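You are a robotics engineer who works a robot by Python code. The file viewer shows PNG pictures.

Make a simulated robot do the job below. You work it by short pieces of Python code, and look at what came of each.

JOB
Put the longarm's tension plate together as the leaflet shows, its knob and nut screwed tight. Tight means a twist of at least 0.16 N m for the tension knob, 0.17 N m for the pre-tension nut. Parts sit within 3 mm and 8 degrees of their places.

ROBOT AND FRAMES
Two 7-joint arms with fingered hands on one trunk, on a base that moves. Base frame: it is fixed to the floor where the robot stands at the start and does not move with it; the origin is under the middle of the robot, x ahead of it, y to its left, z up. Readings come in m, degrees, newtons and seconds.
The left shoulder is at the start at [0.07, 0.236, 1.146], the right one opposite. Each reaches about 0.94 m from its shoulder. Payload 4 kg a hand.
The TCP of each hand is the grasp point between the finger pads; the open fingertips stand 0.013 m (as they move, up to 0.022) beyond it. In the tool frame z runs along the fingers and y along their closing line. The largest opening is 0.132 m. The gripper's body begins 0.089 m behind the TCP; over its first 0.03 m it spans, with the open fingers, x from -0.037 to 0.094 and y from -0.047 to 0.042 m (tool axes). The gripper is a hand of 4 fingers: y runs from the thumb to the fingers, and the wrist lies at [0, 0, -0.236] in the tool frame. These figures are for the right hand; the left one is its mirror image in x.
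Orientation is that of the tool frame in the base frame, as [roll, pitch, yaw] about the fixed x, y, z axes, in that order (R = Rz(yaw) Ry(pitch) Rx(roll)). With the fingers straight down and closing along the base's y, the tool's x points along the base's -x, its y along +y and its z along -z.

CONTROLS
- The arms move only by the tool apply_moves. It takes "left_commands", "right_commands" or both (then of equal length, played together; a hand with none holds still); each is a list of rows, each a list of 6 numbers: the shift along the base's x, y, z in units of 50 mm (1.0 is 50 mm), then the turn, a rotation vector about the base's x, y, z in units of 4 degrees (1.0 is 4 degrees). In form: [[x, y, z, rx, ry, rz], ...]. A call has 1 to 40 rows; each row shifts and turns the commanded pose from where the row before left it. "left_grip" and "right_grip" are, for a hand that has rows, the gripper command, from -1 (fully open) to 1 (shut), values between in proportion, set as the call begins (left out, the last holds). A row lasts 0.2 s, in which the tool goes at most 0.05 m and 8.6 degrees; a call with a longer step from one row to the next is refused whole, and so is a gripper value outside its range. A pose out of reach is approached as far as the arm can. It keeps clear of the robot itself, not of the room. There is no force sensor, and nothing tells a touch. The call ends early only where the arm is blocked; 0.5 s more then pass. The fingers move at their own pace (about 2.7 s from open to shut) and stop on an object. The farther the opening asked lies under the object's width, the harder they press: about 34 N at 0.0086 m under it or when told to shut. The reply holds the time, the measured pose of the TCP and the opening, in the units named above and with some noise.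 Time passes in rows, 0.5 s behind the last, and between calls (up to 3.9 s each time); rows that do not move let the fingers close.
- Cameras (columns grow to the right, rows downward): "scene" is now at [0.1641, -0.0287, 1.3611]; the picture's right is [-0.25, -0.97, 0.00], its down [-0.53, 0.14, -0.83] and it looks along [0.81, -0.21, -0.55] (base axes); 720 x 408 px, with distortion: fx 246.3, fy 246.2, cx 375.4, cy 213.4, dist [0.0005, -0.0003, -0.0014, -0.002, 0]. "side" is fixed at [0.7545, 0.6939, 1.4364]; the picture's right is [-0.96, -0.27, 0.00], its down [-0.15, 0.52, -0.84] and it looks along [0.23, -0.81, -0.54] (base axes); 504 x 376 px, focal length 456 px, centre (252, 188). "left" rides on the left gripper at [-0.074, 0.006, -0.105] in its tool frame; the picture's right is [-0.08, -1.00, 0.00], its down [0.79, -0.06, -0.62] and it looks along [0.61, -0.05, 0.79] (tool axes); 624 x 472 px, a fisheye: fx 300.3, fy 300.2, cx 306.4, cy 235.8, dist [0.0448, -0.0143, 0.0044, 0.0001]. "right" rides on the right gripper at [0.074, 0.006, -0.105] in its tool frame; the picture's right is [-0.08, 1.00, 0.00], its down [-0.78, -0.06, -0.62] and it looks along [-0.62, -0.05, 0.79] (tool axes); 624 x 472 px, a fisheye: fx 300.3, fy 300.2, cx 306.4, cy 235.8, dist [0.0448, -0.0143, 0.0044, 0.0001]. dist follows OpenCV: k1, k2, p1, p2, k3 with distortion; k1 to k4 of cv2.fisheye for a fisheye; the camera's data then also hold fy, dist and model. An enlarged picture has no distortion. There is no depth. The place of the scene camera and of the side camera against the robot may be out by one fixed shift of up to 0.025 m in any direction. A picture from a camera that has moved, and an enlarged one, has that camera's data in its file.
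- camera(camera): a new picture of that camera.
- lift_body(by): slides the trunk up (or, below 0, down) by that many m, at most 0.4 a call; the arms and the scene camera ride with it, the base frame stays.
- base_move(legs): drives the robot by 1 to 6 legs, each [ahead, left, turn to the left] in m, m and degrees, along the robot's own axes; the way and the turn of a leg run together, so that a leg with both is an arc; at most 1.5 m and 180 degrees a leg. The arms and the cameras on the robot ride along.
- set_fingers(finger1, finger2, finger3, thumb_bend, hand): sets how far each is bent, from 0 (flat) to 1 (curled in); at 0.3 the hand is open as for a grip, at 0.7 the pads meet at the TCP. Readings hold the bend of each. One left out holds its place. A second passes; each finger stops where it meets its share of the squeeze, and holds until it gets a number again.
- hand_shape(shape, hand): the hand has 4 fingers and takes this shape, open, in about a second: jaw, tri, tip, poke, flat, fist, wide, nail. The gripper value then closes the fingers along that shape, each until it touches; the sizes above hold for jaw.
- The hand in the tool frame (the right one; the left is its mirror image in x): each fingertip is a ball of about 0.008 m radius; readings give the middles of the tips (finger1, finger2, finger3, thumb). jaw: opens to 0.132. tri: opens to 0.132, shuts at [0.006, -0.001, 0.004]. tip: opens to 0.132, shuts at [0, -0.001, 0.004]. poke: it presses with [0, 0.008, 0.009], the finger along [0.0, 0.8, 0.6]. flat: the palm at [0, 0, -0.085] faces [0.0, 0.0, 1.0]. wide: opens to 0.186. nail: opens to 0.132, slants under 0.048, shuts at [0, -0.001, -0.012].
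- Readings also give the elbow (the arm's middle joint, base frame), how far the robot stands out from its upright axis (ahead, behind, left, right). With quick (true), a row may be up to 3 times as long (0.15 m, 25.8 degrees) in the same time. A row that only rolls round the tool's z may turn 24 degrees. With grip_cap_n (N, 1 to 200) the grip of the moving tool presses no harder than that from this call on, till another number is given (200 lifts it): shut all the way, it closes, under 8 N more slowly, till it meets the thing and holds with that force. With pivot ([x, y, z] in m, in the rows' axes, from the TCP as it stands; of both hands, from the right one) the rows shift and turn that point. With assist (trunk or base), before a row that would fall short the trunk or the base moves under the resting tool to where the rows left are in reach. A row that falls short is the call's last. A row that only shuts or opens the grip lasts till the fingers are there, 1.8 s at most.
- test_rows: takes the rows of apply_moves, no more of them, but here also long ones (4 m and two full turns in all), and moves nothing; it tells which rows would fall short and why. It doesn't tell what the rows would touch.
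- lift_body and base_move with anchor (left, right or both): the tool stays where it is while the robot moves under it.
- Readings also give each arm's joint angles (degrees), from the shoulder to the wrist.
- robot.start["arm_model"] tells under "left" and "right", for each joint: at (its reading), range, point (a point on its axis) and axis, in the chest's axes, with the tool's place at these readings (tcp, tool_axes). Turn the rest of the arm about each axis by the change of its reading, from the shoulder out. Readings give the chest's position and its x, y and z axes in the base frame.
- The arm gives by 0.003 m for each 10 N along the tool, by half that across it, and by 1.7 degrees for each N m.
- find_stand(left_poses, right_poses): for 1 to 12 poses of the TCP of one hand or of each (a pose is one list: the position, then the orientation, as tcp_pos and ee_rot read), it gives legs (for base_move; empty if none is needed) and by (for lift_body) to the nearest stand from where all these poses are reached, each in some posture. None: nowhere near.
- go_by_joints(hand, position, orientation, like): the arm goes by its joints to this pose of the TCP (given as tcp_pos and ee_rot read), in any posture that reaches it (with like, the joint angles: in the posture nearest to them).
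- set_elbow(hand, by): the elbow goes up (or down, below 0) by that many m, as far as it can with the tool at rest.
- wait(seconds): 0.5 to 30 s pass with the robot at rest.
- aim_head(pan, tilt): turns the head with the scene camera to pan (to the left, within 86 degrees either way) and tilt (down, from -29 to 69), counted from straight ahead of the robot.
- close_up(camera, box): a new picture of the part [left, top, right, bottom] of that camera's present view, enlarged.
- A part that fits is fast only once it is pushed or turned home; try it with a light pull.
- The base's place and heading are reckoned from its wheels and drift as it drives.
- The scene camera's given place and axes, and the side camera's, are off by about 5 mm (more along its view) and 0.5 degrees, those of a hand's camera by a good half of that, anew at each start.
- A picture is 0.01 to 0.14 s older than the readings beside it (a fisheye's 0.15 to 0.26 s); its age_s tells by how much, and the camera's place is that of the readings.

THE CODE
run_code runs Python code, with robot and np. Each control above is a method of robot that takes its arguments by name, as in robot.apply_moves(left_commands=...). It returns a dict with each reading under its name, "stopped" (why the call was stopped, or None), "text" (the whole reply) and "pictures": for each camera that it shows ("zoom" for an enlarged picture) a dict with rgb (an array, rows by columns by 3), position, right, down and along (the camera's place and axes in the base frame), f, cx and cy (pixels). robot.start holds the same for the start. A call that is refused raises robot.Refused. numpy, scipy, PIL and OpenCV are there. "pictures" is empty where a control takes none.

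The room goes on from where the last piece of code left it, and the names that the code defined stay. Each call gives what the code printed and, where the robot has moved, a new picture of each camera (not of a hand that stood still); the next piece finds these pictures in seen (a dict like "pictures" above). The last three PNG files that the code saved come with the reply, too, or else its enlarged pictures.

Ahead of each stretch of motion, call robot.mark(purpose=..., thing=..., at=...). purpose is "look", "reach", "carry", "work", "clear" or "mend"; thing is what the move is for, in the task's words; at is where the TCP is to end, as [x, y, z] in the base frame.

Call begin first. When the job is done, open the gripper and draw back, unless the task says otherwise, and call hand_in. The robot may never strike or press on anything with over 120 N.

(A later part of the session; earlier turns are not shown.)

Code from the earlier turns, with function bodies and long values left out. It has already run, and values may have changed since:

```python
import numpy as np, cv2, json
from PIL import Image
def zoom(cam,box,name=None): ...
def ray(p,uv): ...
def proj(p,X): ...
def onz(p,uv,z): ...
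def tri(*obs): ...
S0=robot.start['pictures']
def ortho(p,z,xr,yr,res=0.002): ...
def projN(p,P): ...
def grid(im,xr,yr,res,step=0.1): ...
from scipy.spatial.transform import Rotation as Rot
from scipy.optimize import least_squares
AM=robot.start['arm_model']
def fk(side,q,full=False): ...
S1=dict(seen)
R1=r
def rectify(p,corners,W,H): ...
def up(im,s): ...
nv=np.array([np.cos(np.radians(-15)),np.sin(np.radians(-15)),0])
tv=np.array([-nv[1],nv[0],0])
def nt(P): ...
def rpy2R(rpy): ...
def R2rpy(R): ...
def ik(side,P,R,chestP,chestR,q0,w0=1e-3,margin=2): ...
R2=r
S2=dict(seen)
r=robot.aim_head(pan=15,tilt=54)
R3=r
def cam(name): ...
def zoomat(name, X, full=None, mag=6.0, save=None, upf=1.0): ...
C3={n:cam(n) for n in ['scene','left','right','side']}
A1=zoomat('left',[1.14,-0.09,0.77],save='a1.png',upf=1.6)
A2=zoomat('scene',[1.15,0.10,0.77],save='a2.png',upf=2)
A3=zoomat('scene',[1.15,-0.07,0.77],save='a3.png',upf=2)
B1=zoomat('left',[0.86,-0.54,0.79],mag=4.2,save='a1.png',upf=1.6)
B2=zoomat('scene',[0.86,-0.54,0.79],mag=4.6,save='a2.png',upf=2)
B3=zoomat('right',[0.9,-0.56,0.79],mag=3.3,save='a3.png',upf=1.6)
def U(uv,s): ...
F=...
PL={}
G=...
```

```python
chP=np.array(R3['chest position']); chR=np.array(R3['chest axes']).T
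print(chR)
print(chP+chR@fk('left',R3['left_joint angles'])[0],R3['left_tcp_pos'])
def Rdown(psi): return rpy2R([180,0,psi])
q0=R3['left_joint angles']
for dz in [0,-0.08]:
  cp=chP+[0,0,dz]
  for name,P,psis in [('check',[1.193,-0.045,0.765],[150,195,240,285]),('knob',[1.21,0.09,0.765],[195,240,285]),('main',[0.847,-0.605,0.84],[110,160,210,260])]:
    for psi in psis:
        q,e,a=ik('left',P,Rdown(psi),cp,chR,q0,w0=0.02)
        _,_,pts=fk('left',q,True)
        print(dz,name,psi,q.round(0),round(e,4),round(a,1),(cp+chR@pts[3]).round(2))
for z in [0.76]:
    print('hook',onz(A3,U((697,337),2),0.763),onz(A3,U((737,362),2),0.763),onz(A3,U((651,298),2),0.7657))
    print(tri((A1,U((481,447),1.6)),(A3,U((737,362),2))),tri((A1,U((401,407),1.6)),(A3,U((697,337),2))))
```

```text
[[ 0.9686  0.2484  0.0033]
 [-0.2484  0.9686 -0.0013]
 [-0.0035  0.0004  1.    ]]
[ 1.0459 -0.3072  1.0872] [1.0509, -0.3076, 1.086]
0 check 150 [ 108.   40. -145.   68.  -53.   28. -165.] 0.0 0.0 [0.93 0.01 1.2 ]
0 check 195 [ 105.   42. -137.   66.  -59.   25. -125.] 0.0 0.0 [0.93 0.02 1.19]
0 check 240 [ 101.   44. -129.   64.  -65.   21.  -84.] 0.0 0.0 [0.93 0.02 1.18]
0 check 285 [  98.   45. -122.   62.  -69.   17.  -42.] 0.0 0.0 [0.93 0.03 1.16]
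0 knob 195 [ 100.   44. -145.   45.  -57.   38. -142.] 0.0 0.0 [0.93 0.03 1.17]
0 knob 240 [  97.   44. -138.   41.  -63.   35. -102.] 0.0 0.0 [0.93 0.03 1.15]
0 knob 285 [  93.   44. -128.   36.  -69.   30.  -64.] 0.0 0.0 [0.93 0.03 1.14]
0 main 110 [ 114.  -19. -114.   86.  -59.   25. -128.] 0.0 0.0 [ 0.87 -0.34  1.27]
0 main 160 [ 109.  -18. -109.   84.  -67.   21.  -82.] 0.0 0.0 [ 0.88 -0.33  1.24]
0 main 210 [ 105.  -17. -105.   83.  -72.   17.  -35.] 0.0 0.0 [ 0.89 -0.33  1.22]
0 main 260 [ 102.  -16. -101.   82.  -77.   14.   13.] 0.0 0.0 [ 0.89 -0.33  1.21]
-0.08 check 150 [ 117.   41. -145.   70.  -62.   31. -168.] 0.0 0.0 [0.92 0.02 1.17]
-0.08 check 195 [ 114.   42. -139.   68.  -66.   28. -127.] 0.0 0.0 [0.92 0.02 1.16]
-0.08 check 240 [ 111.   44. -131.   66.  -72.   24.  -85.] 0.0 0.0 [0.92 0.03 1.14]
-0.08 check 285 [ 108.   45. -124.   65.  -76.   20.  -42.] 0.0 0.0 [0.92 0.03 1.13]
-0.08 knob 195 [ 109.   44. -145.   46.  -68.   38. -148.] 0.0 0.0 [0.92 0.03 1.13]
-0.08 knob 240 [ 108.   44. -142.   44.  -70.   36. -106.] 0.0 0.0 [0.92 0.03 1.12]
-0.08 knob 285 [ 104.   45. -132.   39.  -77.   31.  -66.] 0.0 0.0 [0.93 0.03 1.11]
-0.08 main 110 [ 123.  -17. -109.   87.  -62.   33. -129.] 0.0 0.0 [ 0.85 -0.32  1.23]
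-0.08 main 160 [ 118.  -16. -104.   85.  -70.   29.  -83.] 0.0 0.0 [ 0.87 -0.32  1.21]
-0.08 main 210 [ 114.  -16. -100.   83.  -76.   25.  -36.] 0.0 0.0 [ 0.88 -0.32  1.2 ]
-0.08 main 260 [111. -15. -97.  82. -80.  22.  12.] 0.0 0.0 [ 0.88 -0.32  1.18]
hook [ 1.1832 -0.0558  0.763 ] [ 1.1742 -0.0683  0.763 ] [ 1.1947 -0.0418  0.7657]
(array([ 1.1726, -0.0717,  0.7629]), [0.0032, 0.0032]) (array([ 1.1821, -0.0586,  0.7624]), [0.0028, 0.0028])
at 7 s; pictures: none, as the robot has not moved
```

```python
from scipy.spatial.transform import Slerp
def camR(p):
    M=np.array([p['right'],p['down'],p['along']],float).T
    u,_,vt=np.linalg.svd(M); return u@vt
MOUNT={'left':[],'right':[]}
def addmount(r,pics):
    for s in ['left','right']:
        if s in pics:
            Rt=rpy2R(r[s+'_ee_rot']); Pt=np.array(r[s+'_tcp_pos']); p=pics[s]
            MOUNT[s].append(np.r_[Rt.T@(p['position']-Pt),Rot.from_matrix(Rt.T@camR(p)).as_rotvec()])
addmount(robot.start,S0); addmount(R1,S1); addmount(R2,S2); addmount(R3,C3)
for s in MOUNT: print(np.array(MOUNT[s]))
def mount(s):
    m=np.mean(MOUNT[s],0); return m[:3],Rot.from_rotvec(m[3:]).as_matrix()
MT={s:mount(s) for s in MOUNT}
def toolpose(s,p=None):
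    p=p or cam(s); t,Rm=MT[s]; Rt=camR(p)@Rm.T
    return np.array(p['position'])-Rt@t,Rt
def bez(pts,s):
    pts=[np.array(p,float) for p in pts]
    while len(pts)>1: pts=[a+(b-a)*s for a,b in zip(pts[:-1],pts[1:])]
    return pts[0]
def sample(fun,vmax=0.042,wmax=7.5,nmin=2,n=None,ease=0.35):
    # fun(s)->(P,R); returns poses at row ends with eased speed
    ss=np.linspace(0,1,201); ps=[fun(s) for s in ss]
    cost=[max(np.linalg.norm(b[0]-a[0])/vmax,np.degrees(Rot.from_matrix(b[1]@a[1].T).magnitude())/wmax,1e-9) for a,b in zip(ps[:-1],ps[1:])]
    c=np.r_[0,np.cumsum(cost)]
    def prof(n):
        i=np.arange(n); return np.minimum(1,np.minimum(ease*(i+1),ease*(n-i)))
    if n is None:
        n=nmin
        while prof(n).sum()<c[-1]: n+=1
    w=np.cumsum(prof(n)); w=w/w[-1]*c[-1]
    return [fun(0)]+[fun(s) for s in np.interp(w,c,ss)]
def torows(poses):
    return [list(map(float,np.r_[(b[0]-a[0])/0.05,np.degrees(Rot.from_matrix(b[1]@a[1].T).as_rotvec())/4])) for a,b in zip(poses[:-1],poses[1:])]
def NT(n,t,z): return n*nv+t*tv+np.array([0,0,z])
def Rz(a): return Rot.from_euler('z',a,degrees=True).as_matrix()
def smooth(s,a=0,b=1):
    s=np.clip((s-a)/(b-a),0,1); return s*s*(3-2*s)
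def psi_of(R): return np.degrees(np.arctan2(R[1,0],R[0,0]))
PLn,RLn=toolpose('left',C3['left']); PRn,RRn=toolpose('right',C3['right'])
print(PLn,R2rpy(RLn),PRn,R2rpy(RRn),nt(PRn))
# right hand: to a handshake pose before the plate's right end
az=15; pit=10
zt=np.array([np.cos(np.radians(az))*np.cos(np.radians(pit)),np.sin(np.radians(az))*np.cos(np.radians(pit)),np.sin(np.radians(pit))])
yt=np.cross(zt,[0,0,1]); yt/=np.linalg.norm(yt); xt=np.cross(yt,zt)
RRt=np.array([xt,yt,zt]).T; PRt=NT(0.792,-0.47,0.88)
print(R2rpy(RRt),PRt)
def rightpath(sign):
    dpsi=(az-psi_of(RRn))%360
    if sign<0: dpsi-=360
    def f(s):
        P=bez([PRn,NT(0.85,-0.62,1.12),NT(0.76,-0.62,0.95),PRt],s)
        Ra=Rz(dpsi*s)@RRn
        # pitch about the final horizontal axis
        Rend=Rz(dpsi)@RRn; rv=Rot.from_matrix(RRt@Rend.T).as_rotvec()
        return P,Rot.from_rotvec(rv*smooth(s,0.1,1)).as_matrix()@Ra
    return f
for sg in (1,-1):
    rows=torows(sample(rightpath(sg),wmax=8.2)); print(len(rows))
    try: print(robot.test_rows(right_commands=rows[:40])['text'])
    except Exception as e: print(e)
```

```text
[[-0.0752  0.0068 -0.1053 -0.5038  0.5452 -1.5805]
 [-0.0747  0.007  -0.1039 -0.5041  0.5462 -1.5778]
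 [-0.0735  0.0065 -0.1053 -0.5043  0.5462 -1.5834]
 [-0.0729  0.006  -0.1052 -0.5071  0.547  -1.5814]]
[[ 0.0754  0.0056 -0.1055 -0.5099 -0.5461  1.5807]
 [ 0.0748  0.0056 -0.1065 -0.504  -0.5457  1.5813]
 [ 0.0734  0.0076 -0.106  -0.5068 -0.5465  1.5803]
 [ 0.0731  0.006  -0.1069 -0.5041 -0.5442  1.5803]]
[ 1.0495 -0.3078  1.0864] [179.9366  -0.2121 165.6374] [ 0.9269 -0.7526  1.0899] [179.9307  -0.2271 165.6318] [ 1.09  -0.487  1.09 ]
[   0.  -80. -165.] [ 0.6434 -0.659   0.88  ]
31
right hand would fall short: row 13, 14, 15, 16, 17, 18, 19, 20, 21, 22, 23, 24, 25, 26, 27, 28, 29, 30, 31 (row 13: joint 4, 5 at its end (1 is at the shoulder); short by 0.014 m and 8.0 degrees; another posture of the arm reaches the last pose; with assist the robot looks for a place from which the rows are in reach)
right fingertips at the last pose, as now bent (base frame): [[0.662, -0.729, 0.904], [0.666, -0.728, 0.881], [0.669, -0.727, 0.858], [0.626, -0.585, 0.881]]
25
right hand would fall short: row 10, 11, 12, 13, 14, 15, 16, 17, 18 (row 10: joint 4, 5 at its end (1 is at the shoulder); short by 0.01 m and 5.0 degrees; another posture of the arm reaches the last pose; with assist the robot looks for a place from which the rows are in reach)
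right fingertips at the last pose, as now bent (base frame): [[0.662, -0.729, 0.903], [0.666, -0.728, 0.881], [0.67, -0.727, 0.858], [0.626, -0.584, 0.881]]
at 7 s; pictures: scene, side
```

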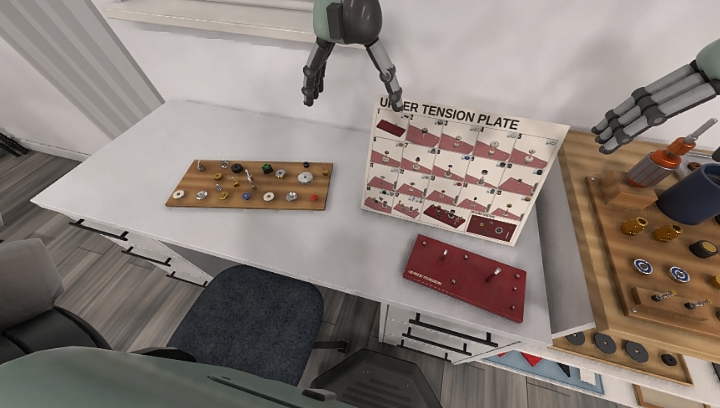

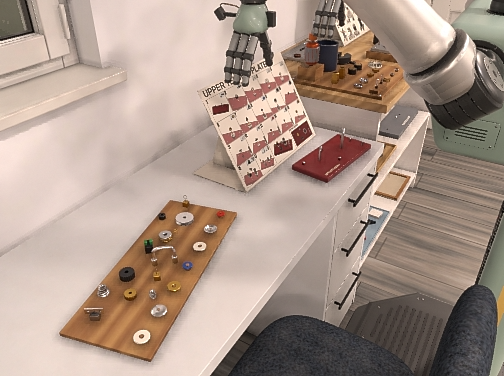

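```python
qR0=np.array(R3['right_joint angles']); rng=np.random.default_rng(0)
def multi(side,P,R,cp,n=25,q0=None):
    rg=np.array(AM[side]['range']); out=[]
    for i in range(n):
        qs=q0 if (i==0 and q0 is not None) else rng.uniform(rg[:,0],rg[:,1])
        q,e,a=ik(side,P,R,cp,chR,qs,w0=0.003,margin=4)
        if e<0.002 and a<1: out.append(q)
    return out
sol=multi('right',PRt,RRt,chP,30,qR0)
sol.sort(key=lambda q:np.abs(q-qR0).sum())
for q in sol[:14]:
    _,_,pts=fk('right',q,True); print(q.round(0),np.abs(q-qR0).sum().round(0),nt(chP+chR@pts[3]))
q1=sol[0]
for s in np.linspace(0,1,11):
    P,R,pts=fk('right',qR0+(q1-qR0)*s,True); print(round(s,1),nt(chP+chR@P),(chR@R)[:,2].round(2),nt(chP+chR@pts[3]))
```

```text
[-57. -10.  53. 130. -70.  48.  97.] 294.0 [ 0.353 -0.402  0.941]
[-60.  -7.  49. 130. -64.  49.  98.] 299.0 [ 0.342 -0.415  0.955]
[-62.  -6.  48. 130. -61.  50.  98.] 302.0 [ 0.336 -0.423  0.963]
[-62.  -6.  48. 130. -61.  50.  98.] 302.0 [ 0.336 -0.423  0.963]
[-62.  -6.  48. 130. -61.  50.  98.] 302.0 [ 0.336 -0.423  0.963]
[-60.  79. -49. 129.  80.  46. 128.] 470.0 [ 0.569 -0.77   1.082]
[120. 101. 131. 129.  80.  46. 128.] 566.0 [ 0.569 -0.77   1.082]
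[120. 101. 131. 129.  80.  46. 128.] 566.0 [ 0.569 -0.77   1.082]
0.0 [ 1.086 -0.486  1.09 ] [ 0.  0. -1.] [ 0.813 -0.606  1.389]
0.1 [ 1.059 -0.518  1.047] [ 0.01  0.24 -0.97] [ 0.792 -0.68   1.334]
0.2 [ 1.027 -0.538  1.004] [ 0.06  0.45 -0.89] [ 0.755 -0.737  1.266]
0.3 [ 0.992 -0.547  0.964] [ 0.13  0.62 -0.77] [ 0.704 -0.771  1.193]
0.4 [ 0.955 -0.547  0.931] [ 0.24  0.75 -0.62] [ 0.644 -0.781  1.121]
0.5 [ 0.918 -0.539  0.904] [ 0.37  0.81 -0.45] [ 0.577 -0.765  1.055]
0.6 [ 0.885 -0.526  0.886] [ 0.51  0.81 -0.29] [ 0.511 -0.725  1.   ]
0.7 [ 0.855 -0.511  0.875] [ 0.65  0.75 -0.13] [ 0.449 -0.664  0.959]
0.8 [ 0.829 -0.495  0.872] [0.78 0.63 0.  ] [ 0.4   -0.585  0.936]
0.9 [ 0.808 -0.481  0.874] [0.88 0.46 0.11] [ 0.366 -0.496  0.931]
1.0 [ 0.792 -0.47   0.88 ] [0.95 0.25 0.17] [ 0.353 -0.402  0.941]
at 7 s; pictures: none, as the robot has not moved
```

```python
def handshake(az,pit):
    zt=np.array([np.cos(np.radians(az))*np.cos(np.radians(pit)),np.sin(np.radians(az))*np.cos(np.radians(pit)),np.sin(np.radians(pit))])
    yt=np.cross(zt,[0,0,1]); yt/=np.linalg.norm(yt); xt=np.cross(yt,zt)
    return np.array([xt,yt,zt]).T
RRt=handshake(22,6); PRt=NT(0.79,-0.475,0.875)
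q1,e,a=ik('right',PRt,RRt,chP,chR,[-50,0,50,128,-75,48,97],w0=0.003,margin=4); print(q1,e,a)
def jpath(s):
    P,R=fk('right',qR0+(q1-qR0)*s); return chP+chR@P,chR@R
Pa,Ra=jpath(0); Pb,Rb=jpath(1)
def fR(s):
    P,R=jpath(s)
    P=P+(1-s)*(PRn-Pa)+s*(PRt-Pb)+np.sin(np.pi*s)*(np.array([0,0,0.10])-0.03*nv)
    R=Rot.from_rotvec((1-s)*Rot.from_matrix(RRn@Ra.T).as_rotvec()+s*Rot.from_matrix(RRt@Rb.T).as_rotvec()).as_matrix()@R
    return P,R
posR=sample(fR,wmax=8.2); rowsR=torows(posR); print(len(rowsR))
for P,R in posR[::2]:
    pts=[P+R@np.array(v) for v in [[0.033,0.085,0.013],[-0.033,0.085,0.013],[0,-0.085,0.013],[0.11,0,-0.11]]]
    print([nt(x).tolist() for x in pts])
print(robot.test_rows(right_commands=rowsR)['text'])
for nm,P in [('guide',[1.216,0.213,0.757]),('cone',[1.235,0.153,0.757]),('knob',[1.215,0.094,0.757])]:
  for psi in [200,250]:
    rows=torows(sample(lambda s:(PLn+(np.array(P)-PLn)*s,Rz((psi-165.6)*s)@RLn)))
    print(nm,psi,robot.test_rows(left_commands=rows)['text'].split('\n')[0])
```

```text
[-55.6079  -3.0741  55.4766 128.5787 -74.1687  46.9085  98.5929] 4.3789319922122854e-10 2.013851887338976e-07
21
[[1.056, -0.402, 1.077], [1.122, -0.402, 1.077], [1.091, -0.572, 1.077], [0.981, -0.488, 1.2]]
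[[1.045, -0.416, 1.083], [1.111, -0.421, 1.08], [1.065, -0.587, 1.063], [0.966, -0.509, 1.199]]
[[1.023, -0.44, 1.093], [1.087, -0.455, 1.083], [1.01, -0.603, 1.036], [0.935, -0.541, 1.194]]
[[0.999, -0.461, 1.097], [1.058, -0.484, 1.078], [0.953, -0.603, 1.01], [0.899, -0.565, 1.184]]
[[0.975, -0.478, 1.094], [1.027, -0.507, 1.066], [0.898, -0.59, 0.986], [0.863, -0.58, 1.168]]
[[0.951, -0.493, 1.083], [0.995, -0.524, 1.045], [0.847, -0.565, 0.964], [0.827, -0.587, 1.147]]
[[0.928, -0.506, 1.063], [0.963, -0.535, 1.015], [0.805, -0.533, 0.944], [0.793, -0.588, 1.12]]
[[0.907, -0.516, 1.034], [0.933, -0.541, 0.978], [0.774, -0.496, 0.924], [0.762, -0.584, 1.088]]
[[0.887, -0.525, 0.997], [0.904, -0.542, 0.936], [0.754, -0.46, 0.907], [0.735, -0.575, 1.051]]
[[0.868, -0.532, 0.955], [0.878, -0.539, 0.89], [0.746, -0.427, 0.89], [0.713, -0.563, 1.012]]
[[0.852, -0.536, 0.917], [0.858, -0.534, 0.851], [0.748, -0.403, 0.879], [0.696, -0.55, 0.979]]
right hand would fall short: row 20, 21 (row 20: joint 2, 3 at its end (1 is at the shoulder); short by 0.01 m and 4.0 degrees; another posture of the arm reaches the last pose; with assist the robot looks for a place from which the rows are in reach)
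right fingertips at the last pose, as now bent (base frame): [[0.669, -0.73, 0.898], [0.671, -0.729, 0.875], [0.673, -0.728, 0.852], [0.614, -0.591, 0.875]]
guide 200 left hand would fall short: row 16, 17, 18 (row 16: joint 3 at its end (1 is at the shoulder); short by 0.01 m and 1.0 degrees; another posture of the arm reaches the last pose; with assist the robot looks for a place from which the rows are in reach)
guide 250 left hand would fall short: row 16, 17, 18 (row 16: joint 3 at its end (1 is at the shoulder); short by 0.01 m and 1.0 degrees; another posture of the arm reaches the last pose; with assist the robot looks for a place from which the rows are in reach)
cone 200 left hand would fall short: row 16, 17 (row 16: joint 3 at its end (1 is at the shoulder); short by 0.023 m and 1.0 degrees; another posture of the arm reaches the last pose; with assist the robot looks for a place from which the rows are in reach)
cone 250 left hand would fall short: row 16, 17 (row 16: joint 3 at its end (1 is at the shoulder); short by 0.023 m and 3.0 degrees; another posture of the arm reaches the last pose; with assist the robot looks for a place from which the rows are in reach)
knob 200 every row is in reach
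knob 250 every row is in reach
at 7 s; pictures: scene, side
```

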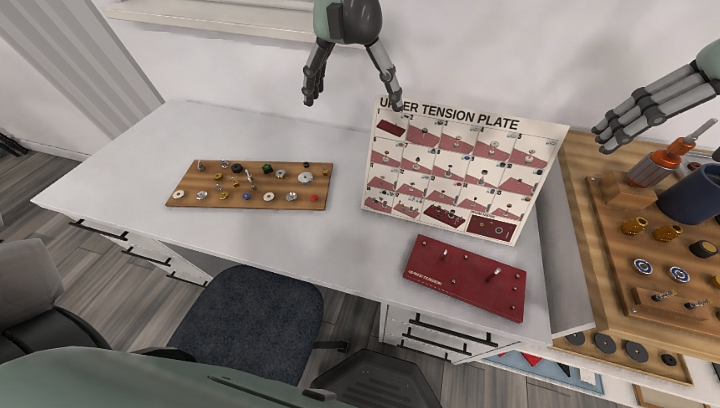

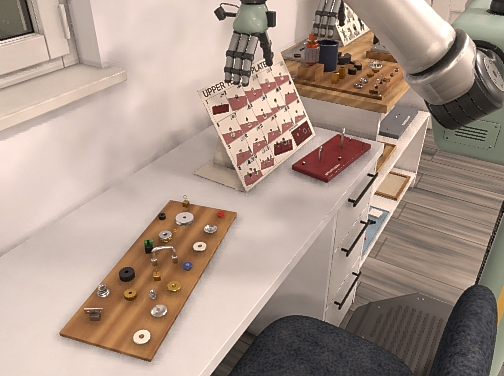

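```python
RRt=handshake(30,0); PRt=NT(0.785,-0.47,0.895)
q1,e,a=ik('right',PRt,RRt,chP,chR,[-50,10,50,128,-75,48,97],w0=0.003,margin=4); print(q1,e,a)
Pb,Rb=jpath(1)
posR=sample(fR,wmax=8.2); rowsR=torows(posR); nR=len(rowsR)
Ph=np.array([1.185,-0.05,0.86])
fL=lambda s:(bez([PLn,[1.07,-0.15,1.07],[1.17,-0.06,0.96],Ph],s),Rz((233.3-psi_of(RLn))*s)@Rot.from_rotvec(s*Rot.from_matrix(Rdown(psi_of(RLn))@RLn.T).as_rotvec()).as_matrix()@RLn)
rowsL=torows(sample(fL,n=nR))
t=robot.test_rows(left_commands=rowsL,right_commands=rowsR)['text']; print(nR,t)
def G(w): return float(np.clip(1-w/0.066,-1,1))
if 'short' not in t:
    robot.mark(purpose='reach',thing='check spring',at=[1.193,-0.045,0.765])
    r=robot.hand_shape(shape='tip',hand='left'); print(r['left_fingertips'],r['left_bend'])
    r=robot.apply_moves(left_commands=rowsL,right_commands=rowsR,left_grip=G(0.048),right_grip=G(0.115))
    print(r['text']); R4=r
```

```text
[-57.9372   3.8101  59.3712 133.9159 -74.5331  46.6581 105.9365] 1.3073798112715795e-09 5.366600912868104e-07
21 every row is in reach
left fingertips at the last pose, as now bent (base frame): [[1.138, 0.013, 0.856], [1.124, -0.005, 0.856], [1.111, -0.024, 0.856], [1.245, -0.095, 0.857]]
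right fingertips at the last pose, as now bent (base frame): [[0.677, -0.718, 0.918], [0.677, -0.718, 0.895], [0.677, -0.718, 0.872], [0.601, -0.589, 0.895]]
[[-0.023, 0.1002, -0.0101], [-0.0002, 0.0742, 0.0058], [0.0229, 0.1005, -0.0096], [-0.0002, -0.0758, 0.0036]] [0.04, 0.3, 0.04, 0.28]
time: 13.1
left_tcp_pos: [1.1846, -0.0497, 0.8606]
left_ee_rot: [-179.8, 0.1, -126.7]
left_width: 0.0491
left_shape: tip
left_bend: [0.0, 0.56, 0.0, 0.55]
left_fingertips: [[-0.0229, 0.1031, -0.0125], [0.0005, 0.0322, 0.0045], [0.0232, 0.1028, -0.0134], [0.0002, -0.034, 0.0023]]
left_joint angles: [115.8, 45.0, -134.4, 71.9, -70.9, 24.7, -88.3]
left_elbow: [0.9137, 0.0338, 1.236]
right_tcp_pos: [0.6346, -0.6554, 0.8942]
right_ee_rot: [-166.3, -89.6, 16.5]
right_width: 0.1154
right_shape: jaw
right_bend: [0.35, 0.35, 0.35, 0.36]
right_fingertips: [[0.0238, 0.0658, 0.005], [0.0004, 0.0657, 0.0052], [-0.0236, 0.0661, 0.0053], [0.0004, -0.0675, 0.0025]]
right_joint angles: [76.2, 137.2, -145.6, 136.2, 5.2, 52.9, 118.8]
right_elbow: [0.2016, -0.7631, 1.175]
left joints allow a turn about the tool's z of: [90.0, -260.0]
right joints allow a turn about the tool's z of: [50.0, -290.0]
trunk travel left (down, up): [-0.625, 0.315]
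robot x, y, heading: [0.4937, -0.3354, -14.2]
stands out: [0.671, 0.288, 0.548, 0.563]
chest position: [0.4925, -0.3364, 1.1433]
chest axes: [[0.9686, -0.2484, -0.0015], [0.2484, 0.9686, 0.0], [0.0015, -0.0004, 1.0]]
head pan, tilt: [15.0, 53.9]
at 13 s; pictures: scene, right, left, side
```

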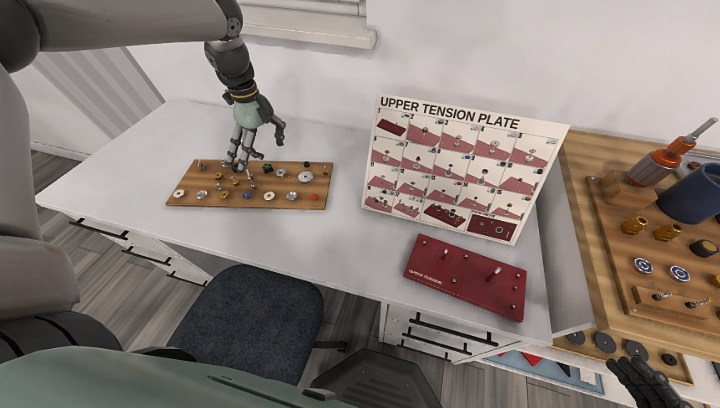

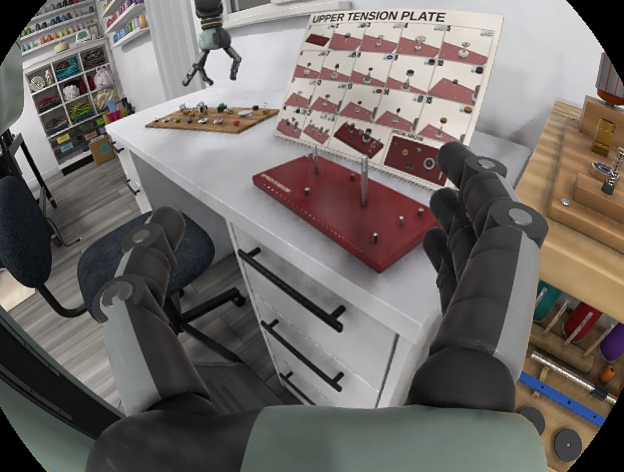

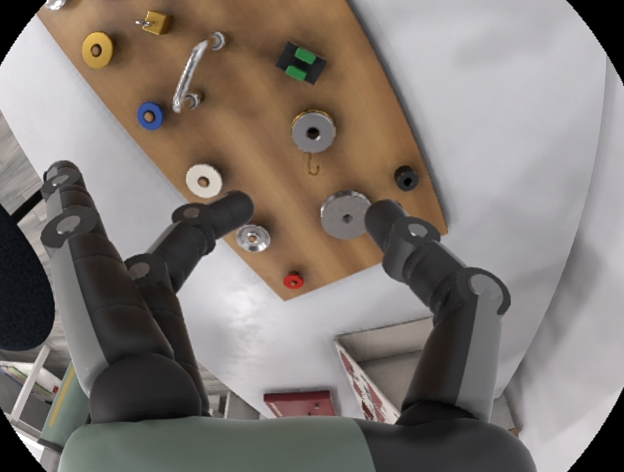

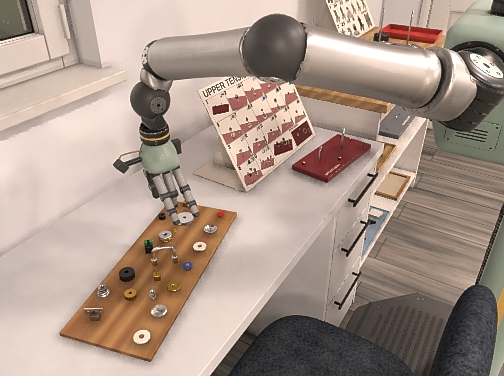

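```python
C4={n:cam(n) for n in ['scene','left','right','side']}; addmount(R4,C4)
def zoom6(name,X,full=None,mag=6.0):
    p=full or cam(name); u,v=proj(p,X); H,W=p['rgb'].shape[:2]
    w,h=(W/mag,H/mag) if name in('scene','side') else (W/mag,W/mag)
    x0=int(round(min(max(u-w/2,0),W-w))); y0=int(round(min(max(v-h/2,0),H-h)))
    z=robot.close_up(camera=name,box=[x0,y0,int(x0+round(w)),int(y0+round(h))])['pictures']['zoom']
    z['cam']=name
    return z
def patch(p,C,half=0.025,res=0.0001):
    n=int(round(2*half/res)); o=(np.arange(n)-(n-1)/2)*res
    X,Y=np.meshgrid(C[0]-o,C[1]-o,indexing='ij')
    uv,ok=projN(p,np.stack([X,Y,np.full_like(X,C[2])],-1))
    return cv2.remap(p['rgb'],(uv[...,0]-0.5).astype(np.float32),(uv[...,1]-0.5).astype(np.float32),cv2.INTER_CUBIC)
def tile(ims,cols,labels=None):
    h=max(i.shape[0] for i in ims); w=max(i.shape[1] for i in ims); rows=(len(ims)+cols-1)//cols
    out=np.zeros((rows*h,cols*w,3),np.uint8)
    for k,i in enumerate(ims):
        r_,c_=divmod(k,cols); out[r_*h:r_*h+i.shape[0],c_*w:c_*w+i.shape[1]]=i
        if labels: cv2.putText(out,str(labels[k]),(c_*w+4,r_*h+16),0,0.5,(255,255,0),1)
    return out
def save(im,name='a1.png'): Image.fromarray(np.ascontiguousarray(im)).save(name)
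est={'check':[1.1927,-0.0454,0.7657],'wheel':[1.1776,-0.1258,0.7633],'felt2':[1.1001,-0.0305,0.7599],'dish':[1.0983,-0.0979,0.7617],'blue':[1.1017,0.0371,0.7591],'gold':[1.104,0.102,0.76],'red':[1.096,-0.16,0.76],'spacer':[1.233,-0.114,0.76]}
Z4={k:zoom6('left',v,C4['left'],mag=5) for k,v in est.items()}
save(tile([patch(Z4[k],est[k],0.025,0.000125) for k in est],4,list(est)),'a1.png')
zz=zoom6('right',[0.86,-0.57,0.785],C4['right'],mag=4); save(up(zz['rgb'],1.6),'a2.png')
zf=zoom6('right',[1.185,-0.05,0.88],C4['right'],mag=6); save(up(zf['rgb'],1.6),'a3.png')
```

```text
at 13 s; pictures: a1.png, a2.png, a3.png
```

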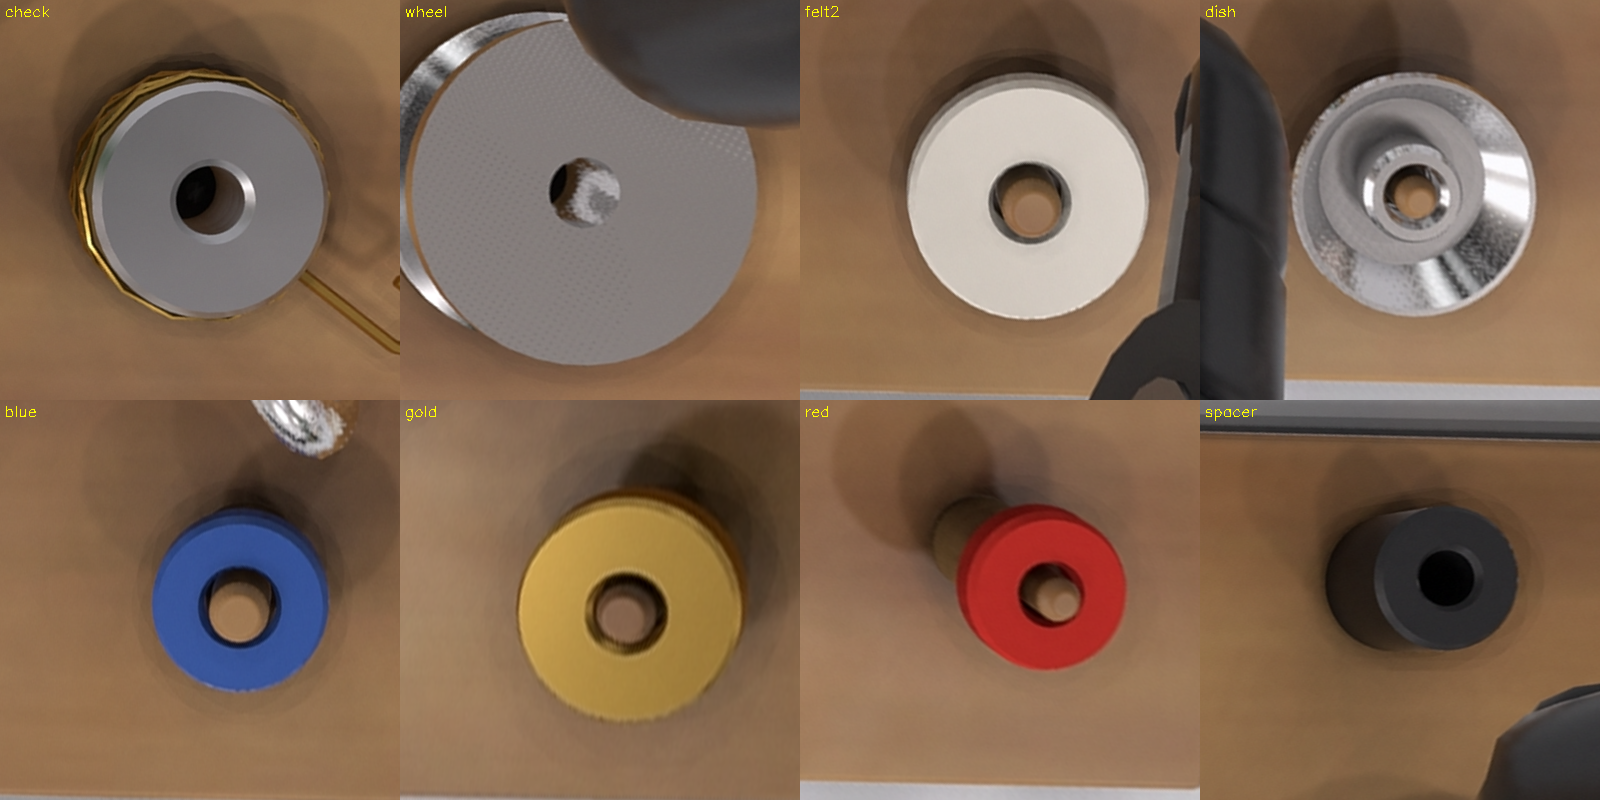

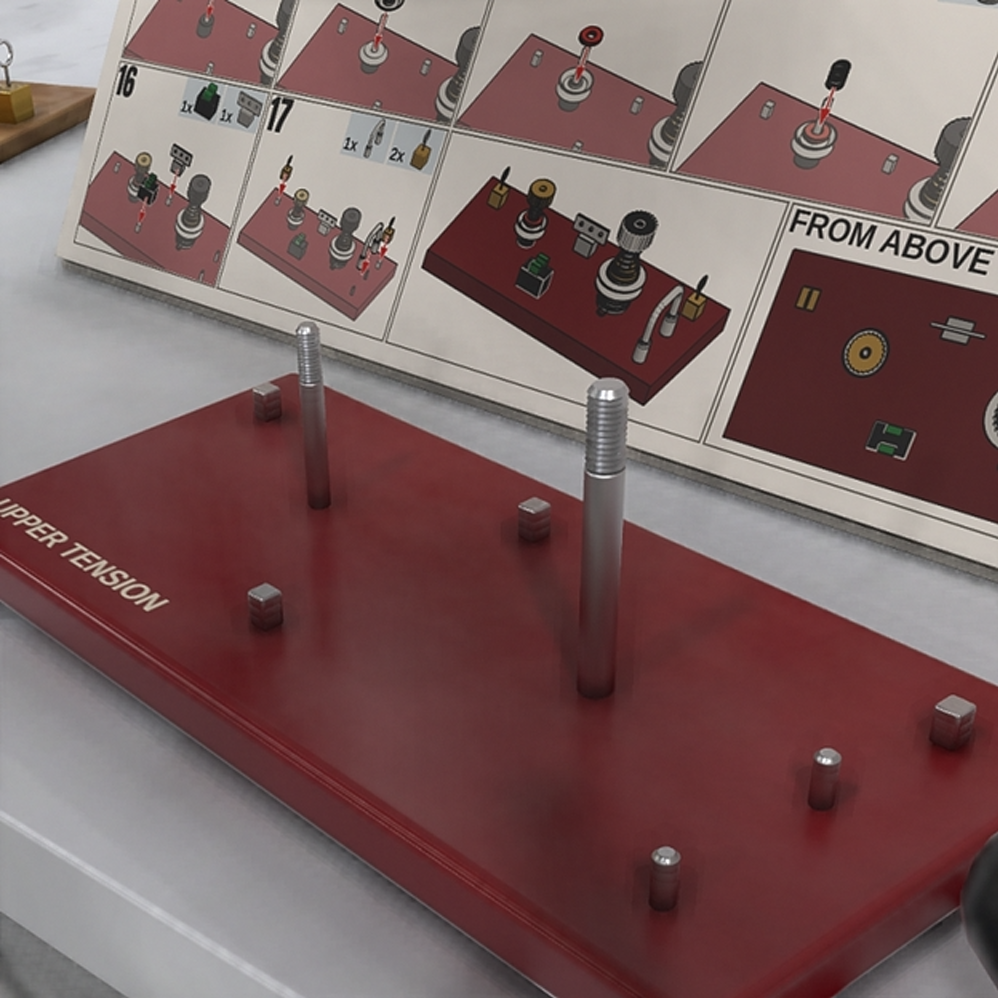

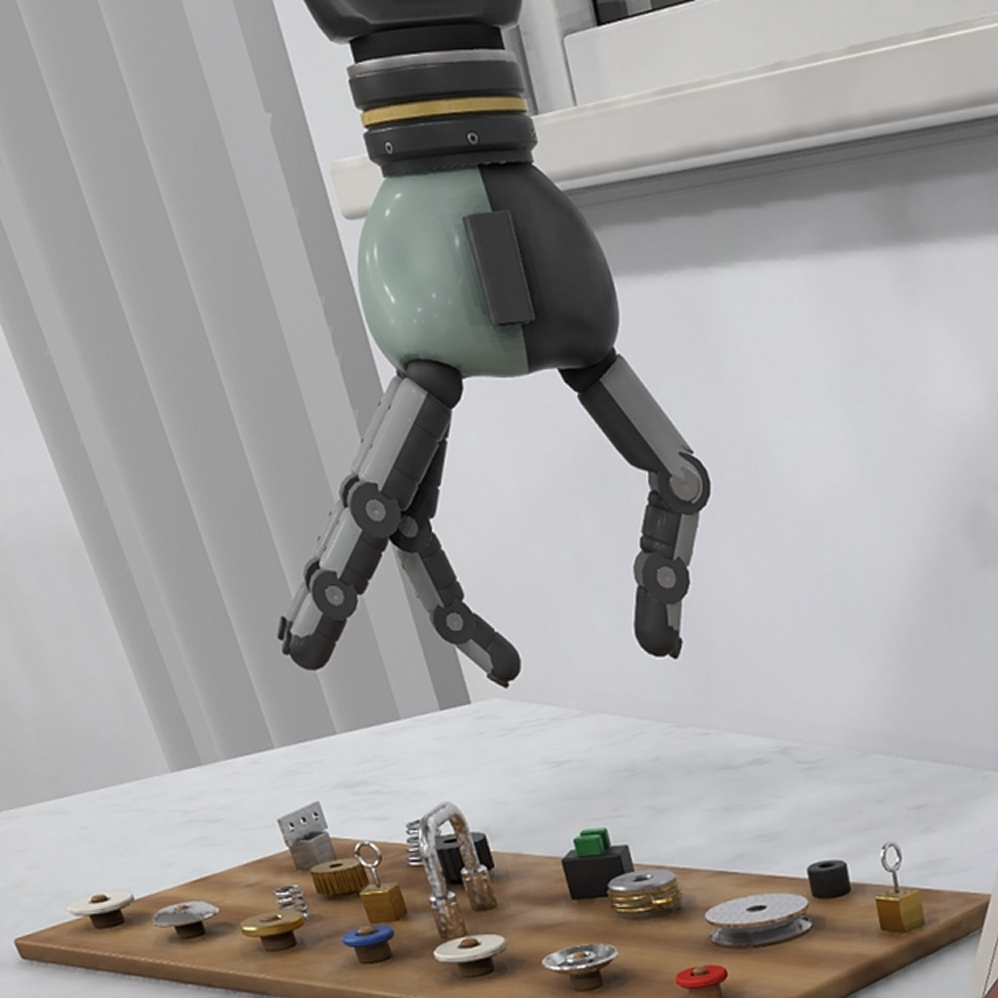

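```python
from scipy.ndimage import map_coordinates, gaussian_filter1d
def samp(p,P):
    uv,ok=projN(p,P); H,W=p['rgb'].shape[:2]
    im=p['rgb'].astype(np.float32)
    out=cv2.remap(im,(uv[...,0]-0.5).astype(np.float32),(uv[...,1]-0.5).astype(np.float32),cv2.INTER_LINEAR)
    ok=ok&(uv[...,0]>1)&(uv[...,0]<W-1)&(uv[...,1]>1)&(uv[...,1]<H-1)
    return out,ok
def fitface(p,C,rin,rout,thr=9,angs=None,it=3,use='both',tol=0.0016):
    # flat annular face: walk from mid radius in and out to the first clear edge; concentric fit
    C=np.array(C,float); th=np.radians(np.arange(0,360,4) if angs is None else np.array(angs))
    pxs=np.linalg.norm(C-p['position'])/p['f']
    for k in range(it):
        rs=np.arange(max(rin-tol,0.0005),rout+tol,0.00004); D=np.stack([np.cos(th),np.sin(th),0*th],-1)
        I,ok=samp(p,C+rs[None,:,None]*D[:,None,:])
        sg=max(pxs*0.7,0.00008)/0.00004
        g=np.linalg.norm(gaussian_filter1d(I,sg,axis=1,order=1),axis=2)*sg*2.5
        pts=[]
        for j in range(len(th)):
            if not ok[j].all(): continue
            for which,r0,sgn in ((0,rin,-1),(1,rout,1)):
                if use=='in' and which==1 or use=='out' and which==0: continue
                idx=np.where(np.abs(rs-r0)<tol)[0][1:-1]
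                idx=idx[::sgn]; gm=g[j,idx].max()
                for i in idx:
                    if g[j,i]>max(thr,0.22*gm) and g[j,i]>=g[j,i-1] and g[j,i]>=g[j,i+1]:
                        pts.append([*(C[:2]+rs[i]*D[j,:2]),which]); break
        pts=np.array(pts)
        def res(x): return (np.hypot(pts[:,0]-x[0],pts[:,1]-x[1])-np.where(pts[:,2]==0,x[2],x[3]))*1e4
        s=least_squares(res,[C[0],C[1],rin,rout],loss='cauchy',f_scale=3 if k==0 else 1.0,x_scale=1e-3)
        C[:2]=s.x[:2]; rin,rout=s.x[2:]; tol=max(tol*0.7,0.0007)
    e=res(s.x)
    return dict(C=C,rin=rin,rout=rout,pts=pts,inl=float(np.mean(np.abs(e)<2)),uv=proj(p,C))
def drawfit(p,f,half=0.025,res=0.000125):
    im=patch(p,f['C'],half,res); n=im.shape[0]; c=(n-1)/2
    for x,y,w in f['pts']:
        cv2.circle(im,(int(round(c-(y-f['C'][1])/res)),int(round(c-(x-f['C'][0])/res))),1,(255,0,255),-1)
    for r_ in (f['rin'],f['rout']):
        for a in np.radians(np.arange(2,360,8)):
            y_,x_=int(round(c+r_/res*np.sin(a))),int(round(c+r_/res*np.cos(a)))
            if 0<=y_<n and 0<=x_<n: im[y_,x_]=(0,255,0)
    cv2.drawMarker(im,(int(c),int(c)),(0,255,0),0,10)
    return im
RAD={'check':(0.0053,0.0138),'wheel':(0.0044,0.0215),'felt2':(0.0051,0.0145),'felt1':(0.0051,0.0145),'blue':(0.0051,0.0103),'gold':(0.0052,0.0133),'red':(0.004,0.0092),'spacer':(0.0045,0.0078)}
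def off(C,px,n=400,res=0.000125): return np.array([C[0]-(px[1]-n/2)*res,C[1]-(px[0]-n/2)*res,C[2]])
g4={'check':(213,201),'wheel':(185,192),'felt2':(230,203),'blue':(239,208),'gold':(227,214),'red':(251,195),'spacer':(248,178)}
FF4={k:fitface(Z4[k],off(est[k],g4[k]),*RAD[k]) for k in g4}
for k,f in FF4.items(): print(k,f['C'],round(f['rin'],5),round(f['rout'],5),f['inl'])
save(tile([drawfit(Z4[k],FF4[k]) for k in FF4],4,list(FF4)),'a1.png')
g3={'check':(307,358),'wheel':(684,364),'felt2':(518,833),'blue':(289,875),'gold':(61,914)}
FF3={k:fitface(A1,onz(A1,U(g3[k],1.6),est[k][2]),*RAD[k]) for k in g3}
for k,f in FF3.items(): print(k,f['C'],round(f['rin'],5),round(f['rout'],5),f['inl'],tri((A1,f['uv']),(Z4[k],FF4[k]['uv'])))
save(tile([drawfit(A1,FF3[k]) for k in FF3],4,list(FF3)),'a2.png')
```

```text
check [ 1.1925 -0.047   0.7657] 0.00535 0.01385 0.9939024390243902
wheel [ 1.1785 -0.1239  0.7633] 0.00438 0.02157 0.9130434782608695
felt2 [ 1.0996 -0.0343  0.7599] 0.00515 0.01444 0.8888888888888888
blue [1.1007 0.0321 0.7591] 0.00518 0.01048 0.8611111111111112
gold [1.1023 0.0987 0.76  ] 0.00514 0.01338 1.0
red [ 1.0967 -0.1664  0.76  ] 0.00416 0.0093 0.9226190476190477
spacer [ 1.2357 -0.1204  0.76  ] 0.00411 0.00847 0.71875
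check [ 1.1919 -0.049   0.7657] 0.00538 0.01398 0.9385474860335196 (array([ 1.1922, -0.0477,  0.7635]), [0.0001, 0.0001])
wheel [ 1.1771 -0.1285  0.7633] 0.00438 0.02187 0.8888888888888888 (array([ 1.1776, -0.1267,  0.7592]), [0.0, 0.0])
felt2 [ 1.0998 -0.0336  0.7599] 0.0051 0.01455 0.8938547486033519 (array([ 1.0999, -0.0341,  0.7605]), [0.0001, 0.0001])
blue [1.1014 0.0334 0.7591] 0.00519 0.01045 0.92 (array([1.1016, 0.032 , 0.7607]), [0.0001, 0.0001])
gold [1.1031 0.0999 0.76  ] 0.00511 0.01336 0.9096774193548387 (array([1.1033, 0.098 , 0.7618]), [0.0001, 0.0001])
at 13 s; pictures: a1.png, a2.png
```

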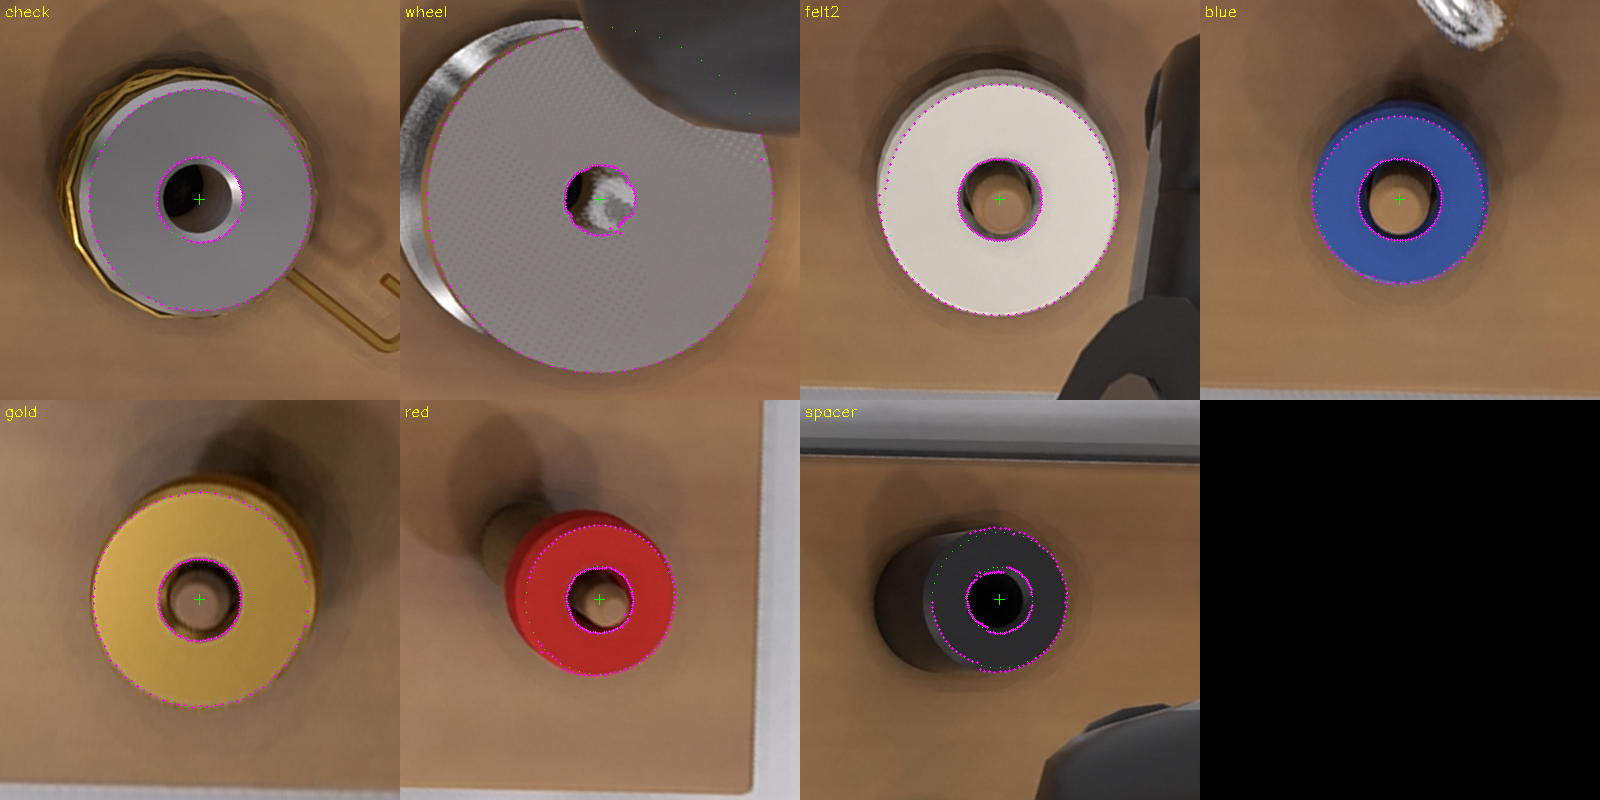

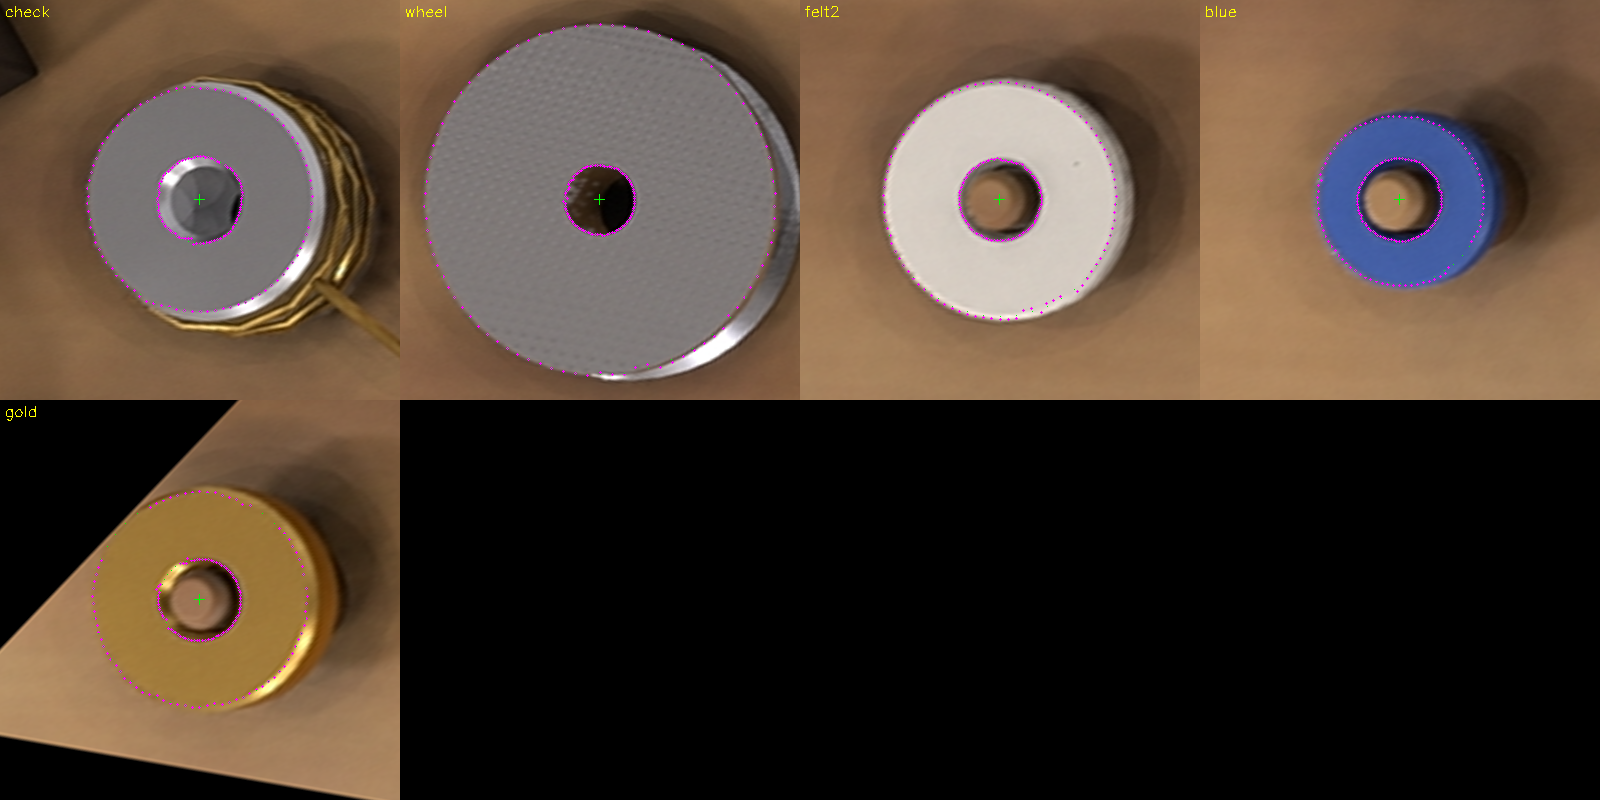

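```python
MT={s:(np.array([-0.074 if s=='left' else 0.074,0.006,-0.105]),mount(s)[1]) for s in MOUNT}
print(mount('left')[0],mount('right')[0])
P4,Rt4=toolpose('left',C4['left']); print(P4,R2rpy(Rt4))
def sphere_outline(p,X,r,n=60):
    o=p['position']; d=X-o; L=np.linalg.norm(d); d=d/L
    a=np.cross(d,[0.3,0.5,0.8]); a/=np.linalg.norm(a); b=np.cross(d,a)
    rr=r*L/np.sqrt(L*L-r*r)
    return np.array([proj(p,X+rr*(np.cos(t)*a+np.sin(t)*b)) for t in np.linspace(0,2*np.pi,n,endpoint=False)])
def dots(im,uvs,col=(0,255,0),s=1,rad=1):
    for u,v in uvs: cv2.circle(im,(int(round(u*s-0.5)),int(round(v*s-0.5))),rad,col,-1)
    return im
ims=[];ZT={}
for i in (1,3,0):
    X=P4+Rt4@np.array(R4['left_fingertips'][i]); z=zoom6('left',X,C4['left'],6); ZT[i]=z
    im=cv2.convertScaleAbs(z['rgb'],alpha=1.5); ims.append(dots(im,sphere_outline(z,X,0.008)))
save(tile(ims,3),'a1.png')
im=up(zf['rgb'],2.5)
for i in range(4): dots(im,sphere_outline(zf,P4+Rt4@np.array(R4['left_fingertips'][i]),0.008,24),s=2.5)
save(im[500:1200,350:1250],'a2.png')
```

```text
[-0.074   0.0064 -0.1047] [ 0.0744  0.0064 -0.1059]
[ 1.1846 -0.0501  0.8593] [-179.7644    0.1222 -126.6453]
at 13 s; pictures: a1.png, a2.png
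```

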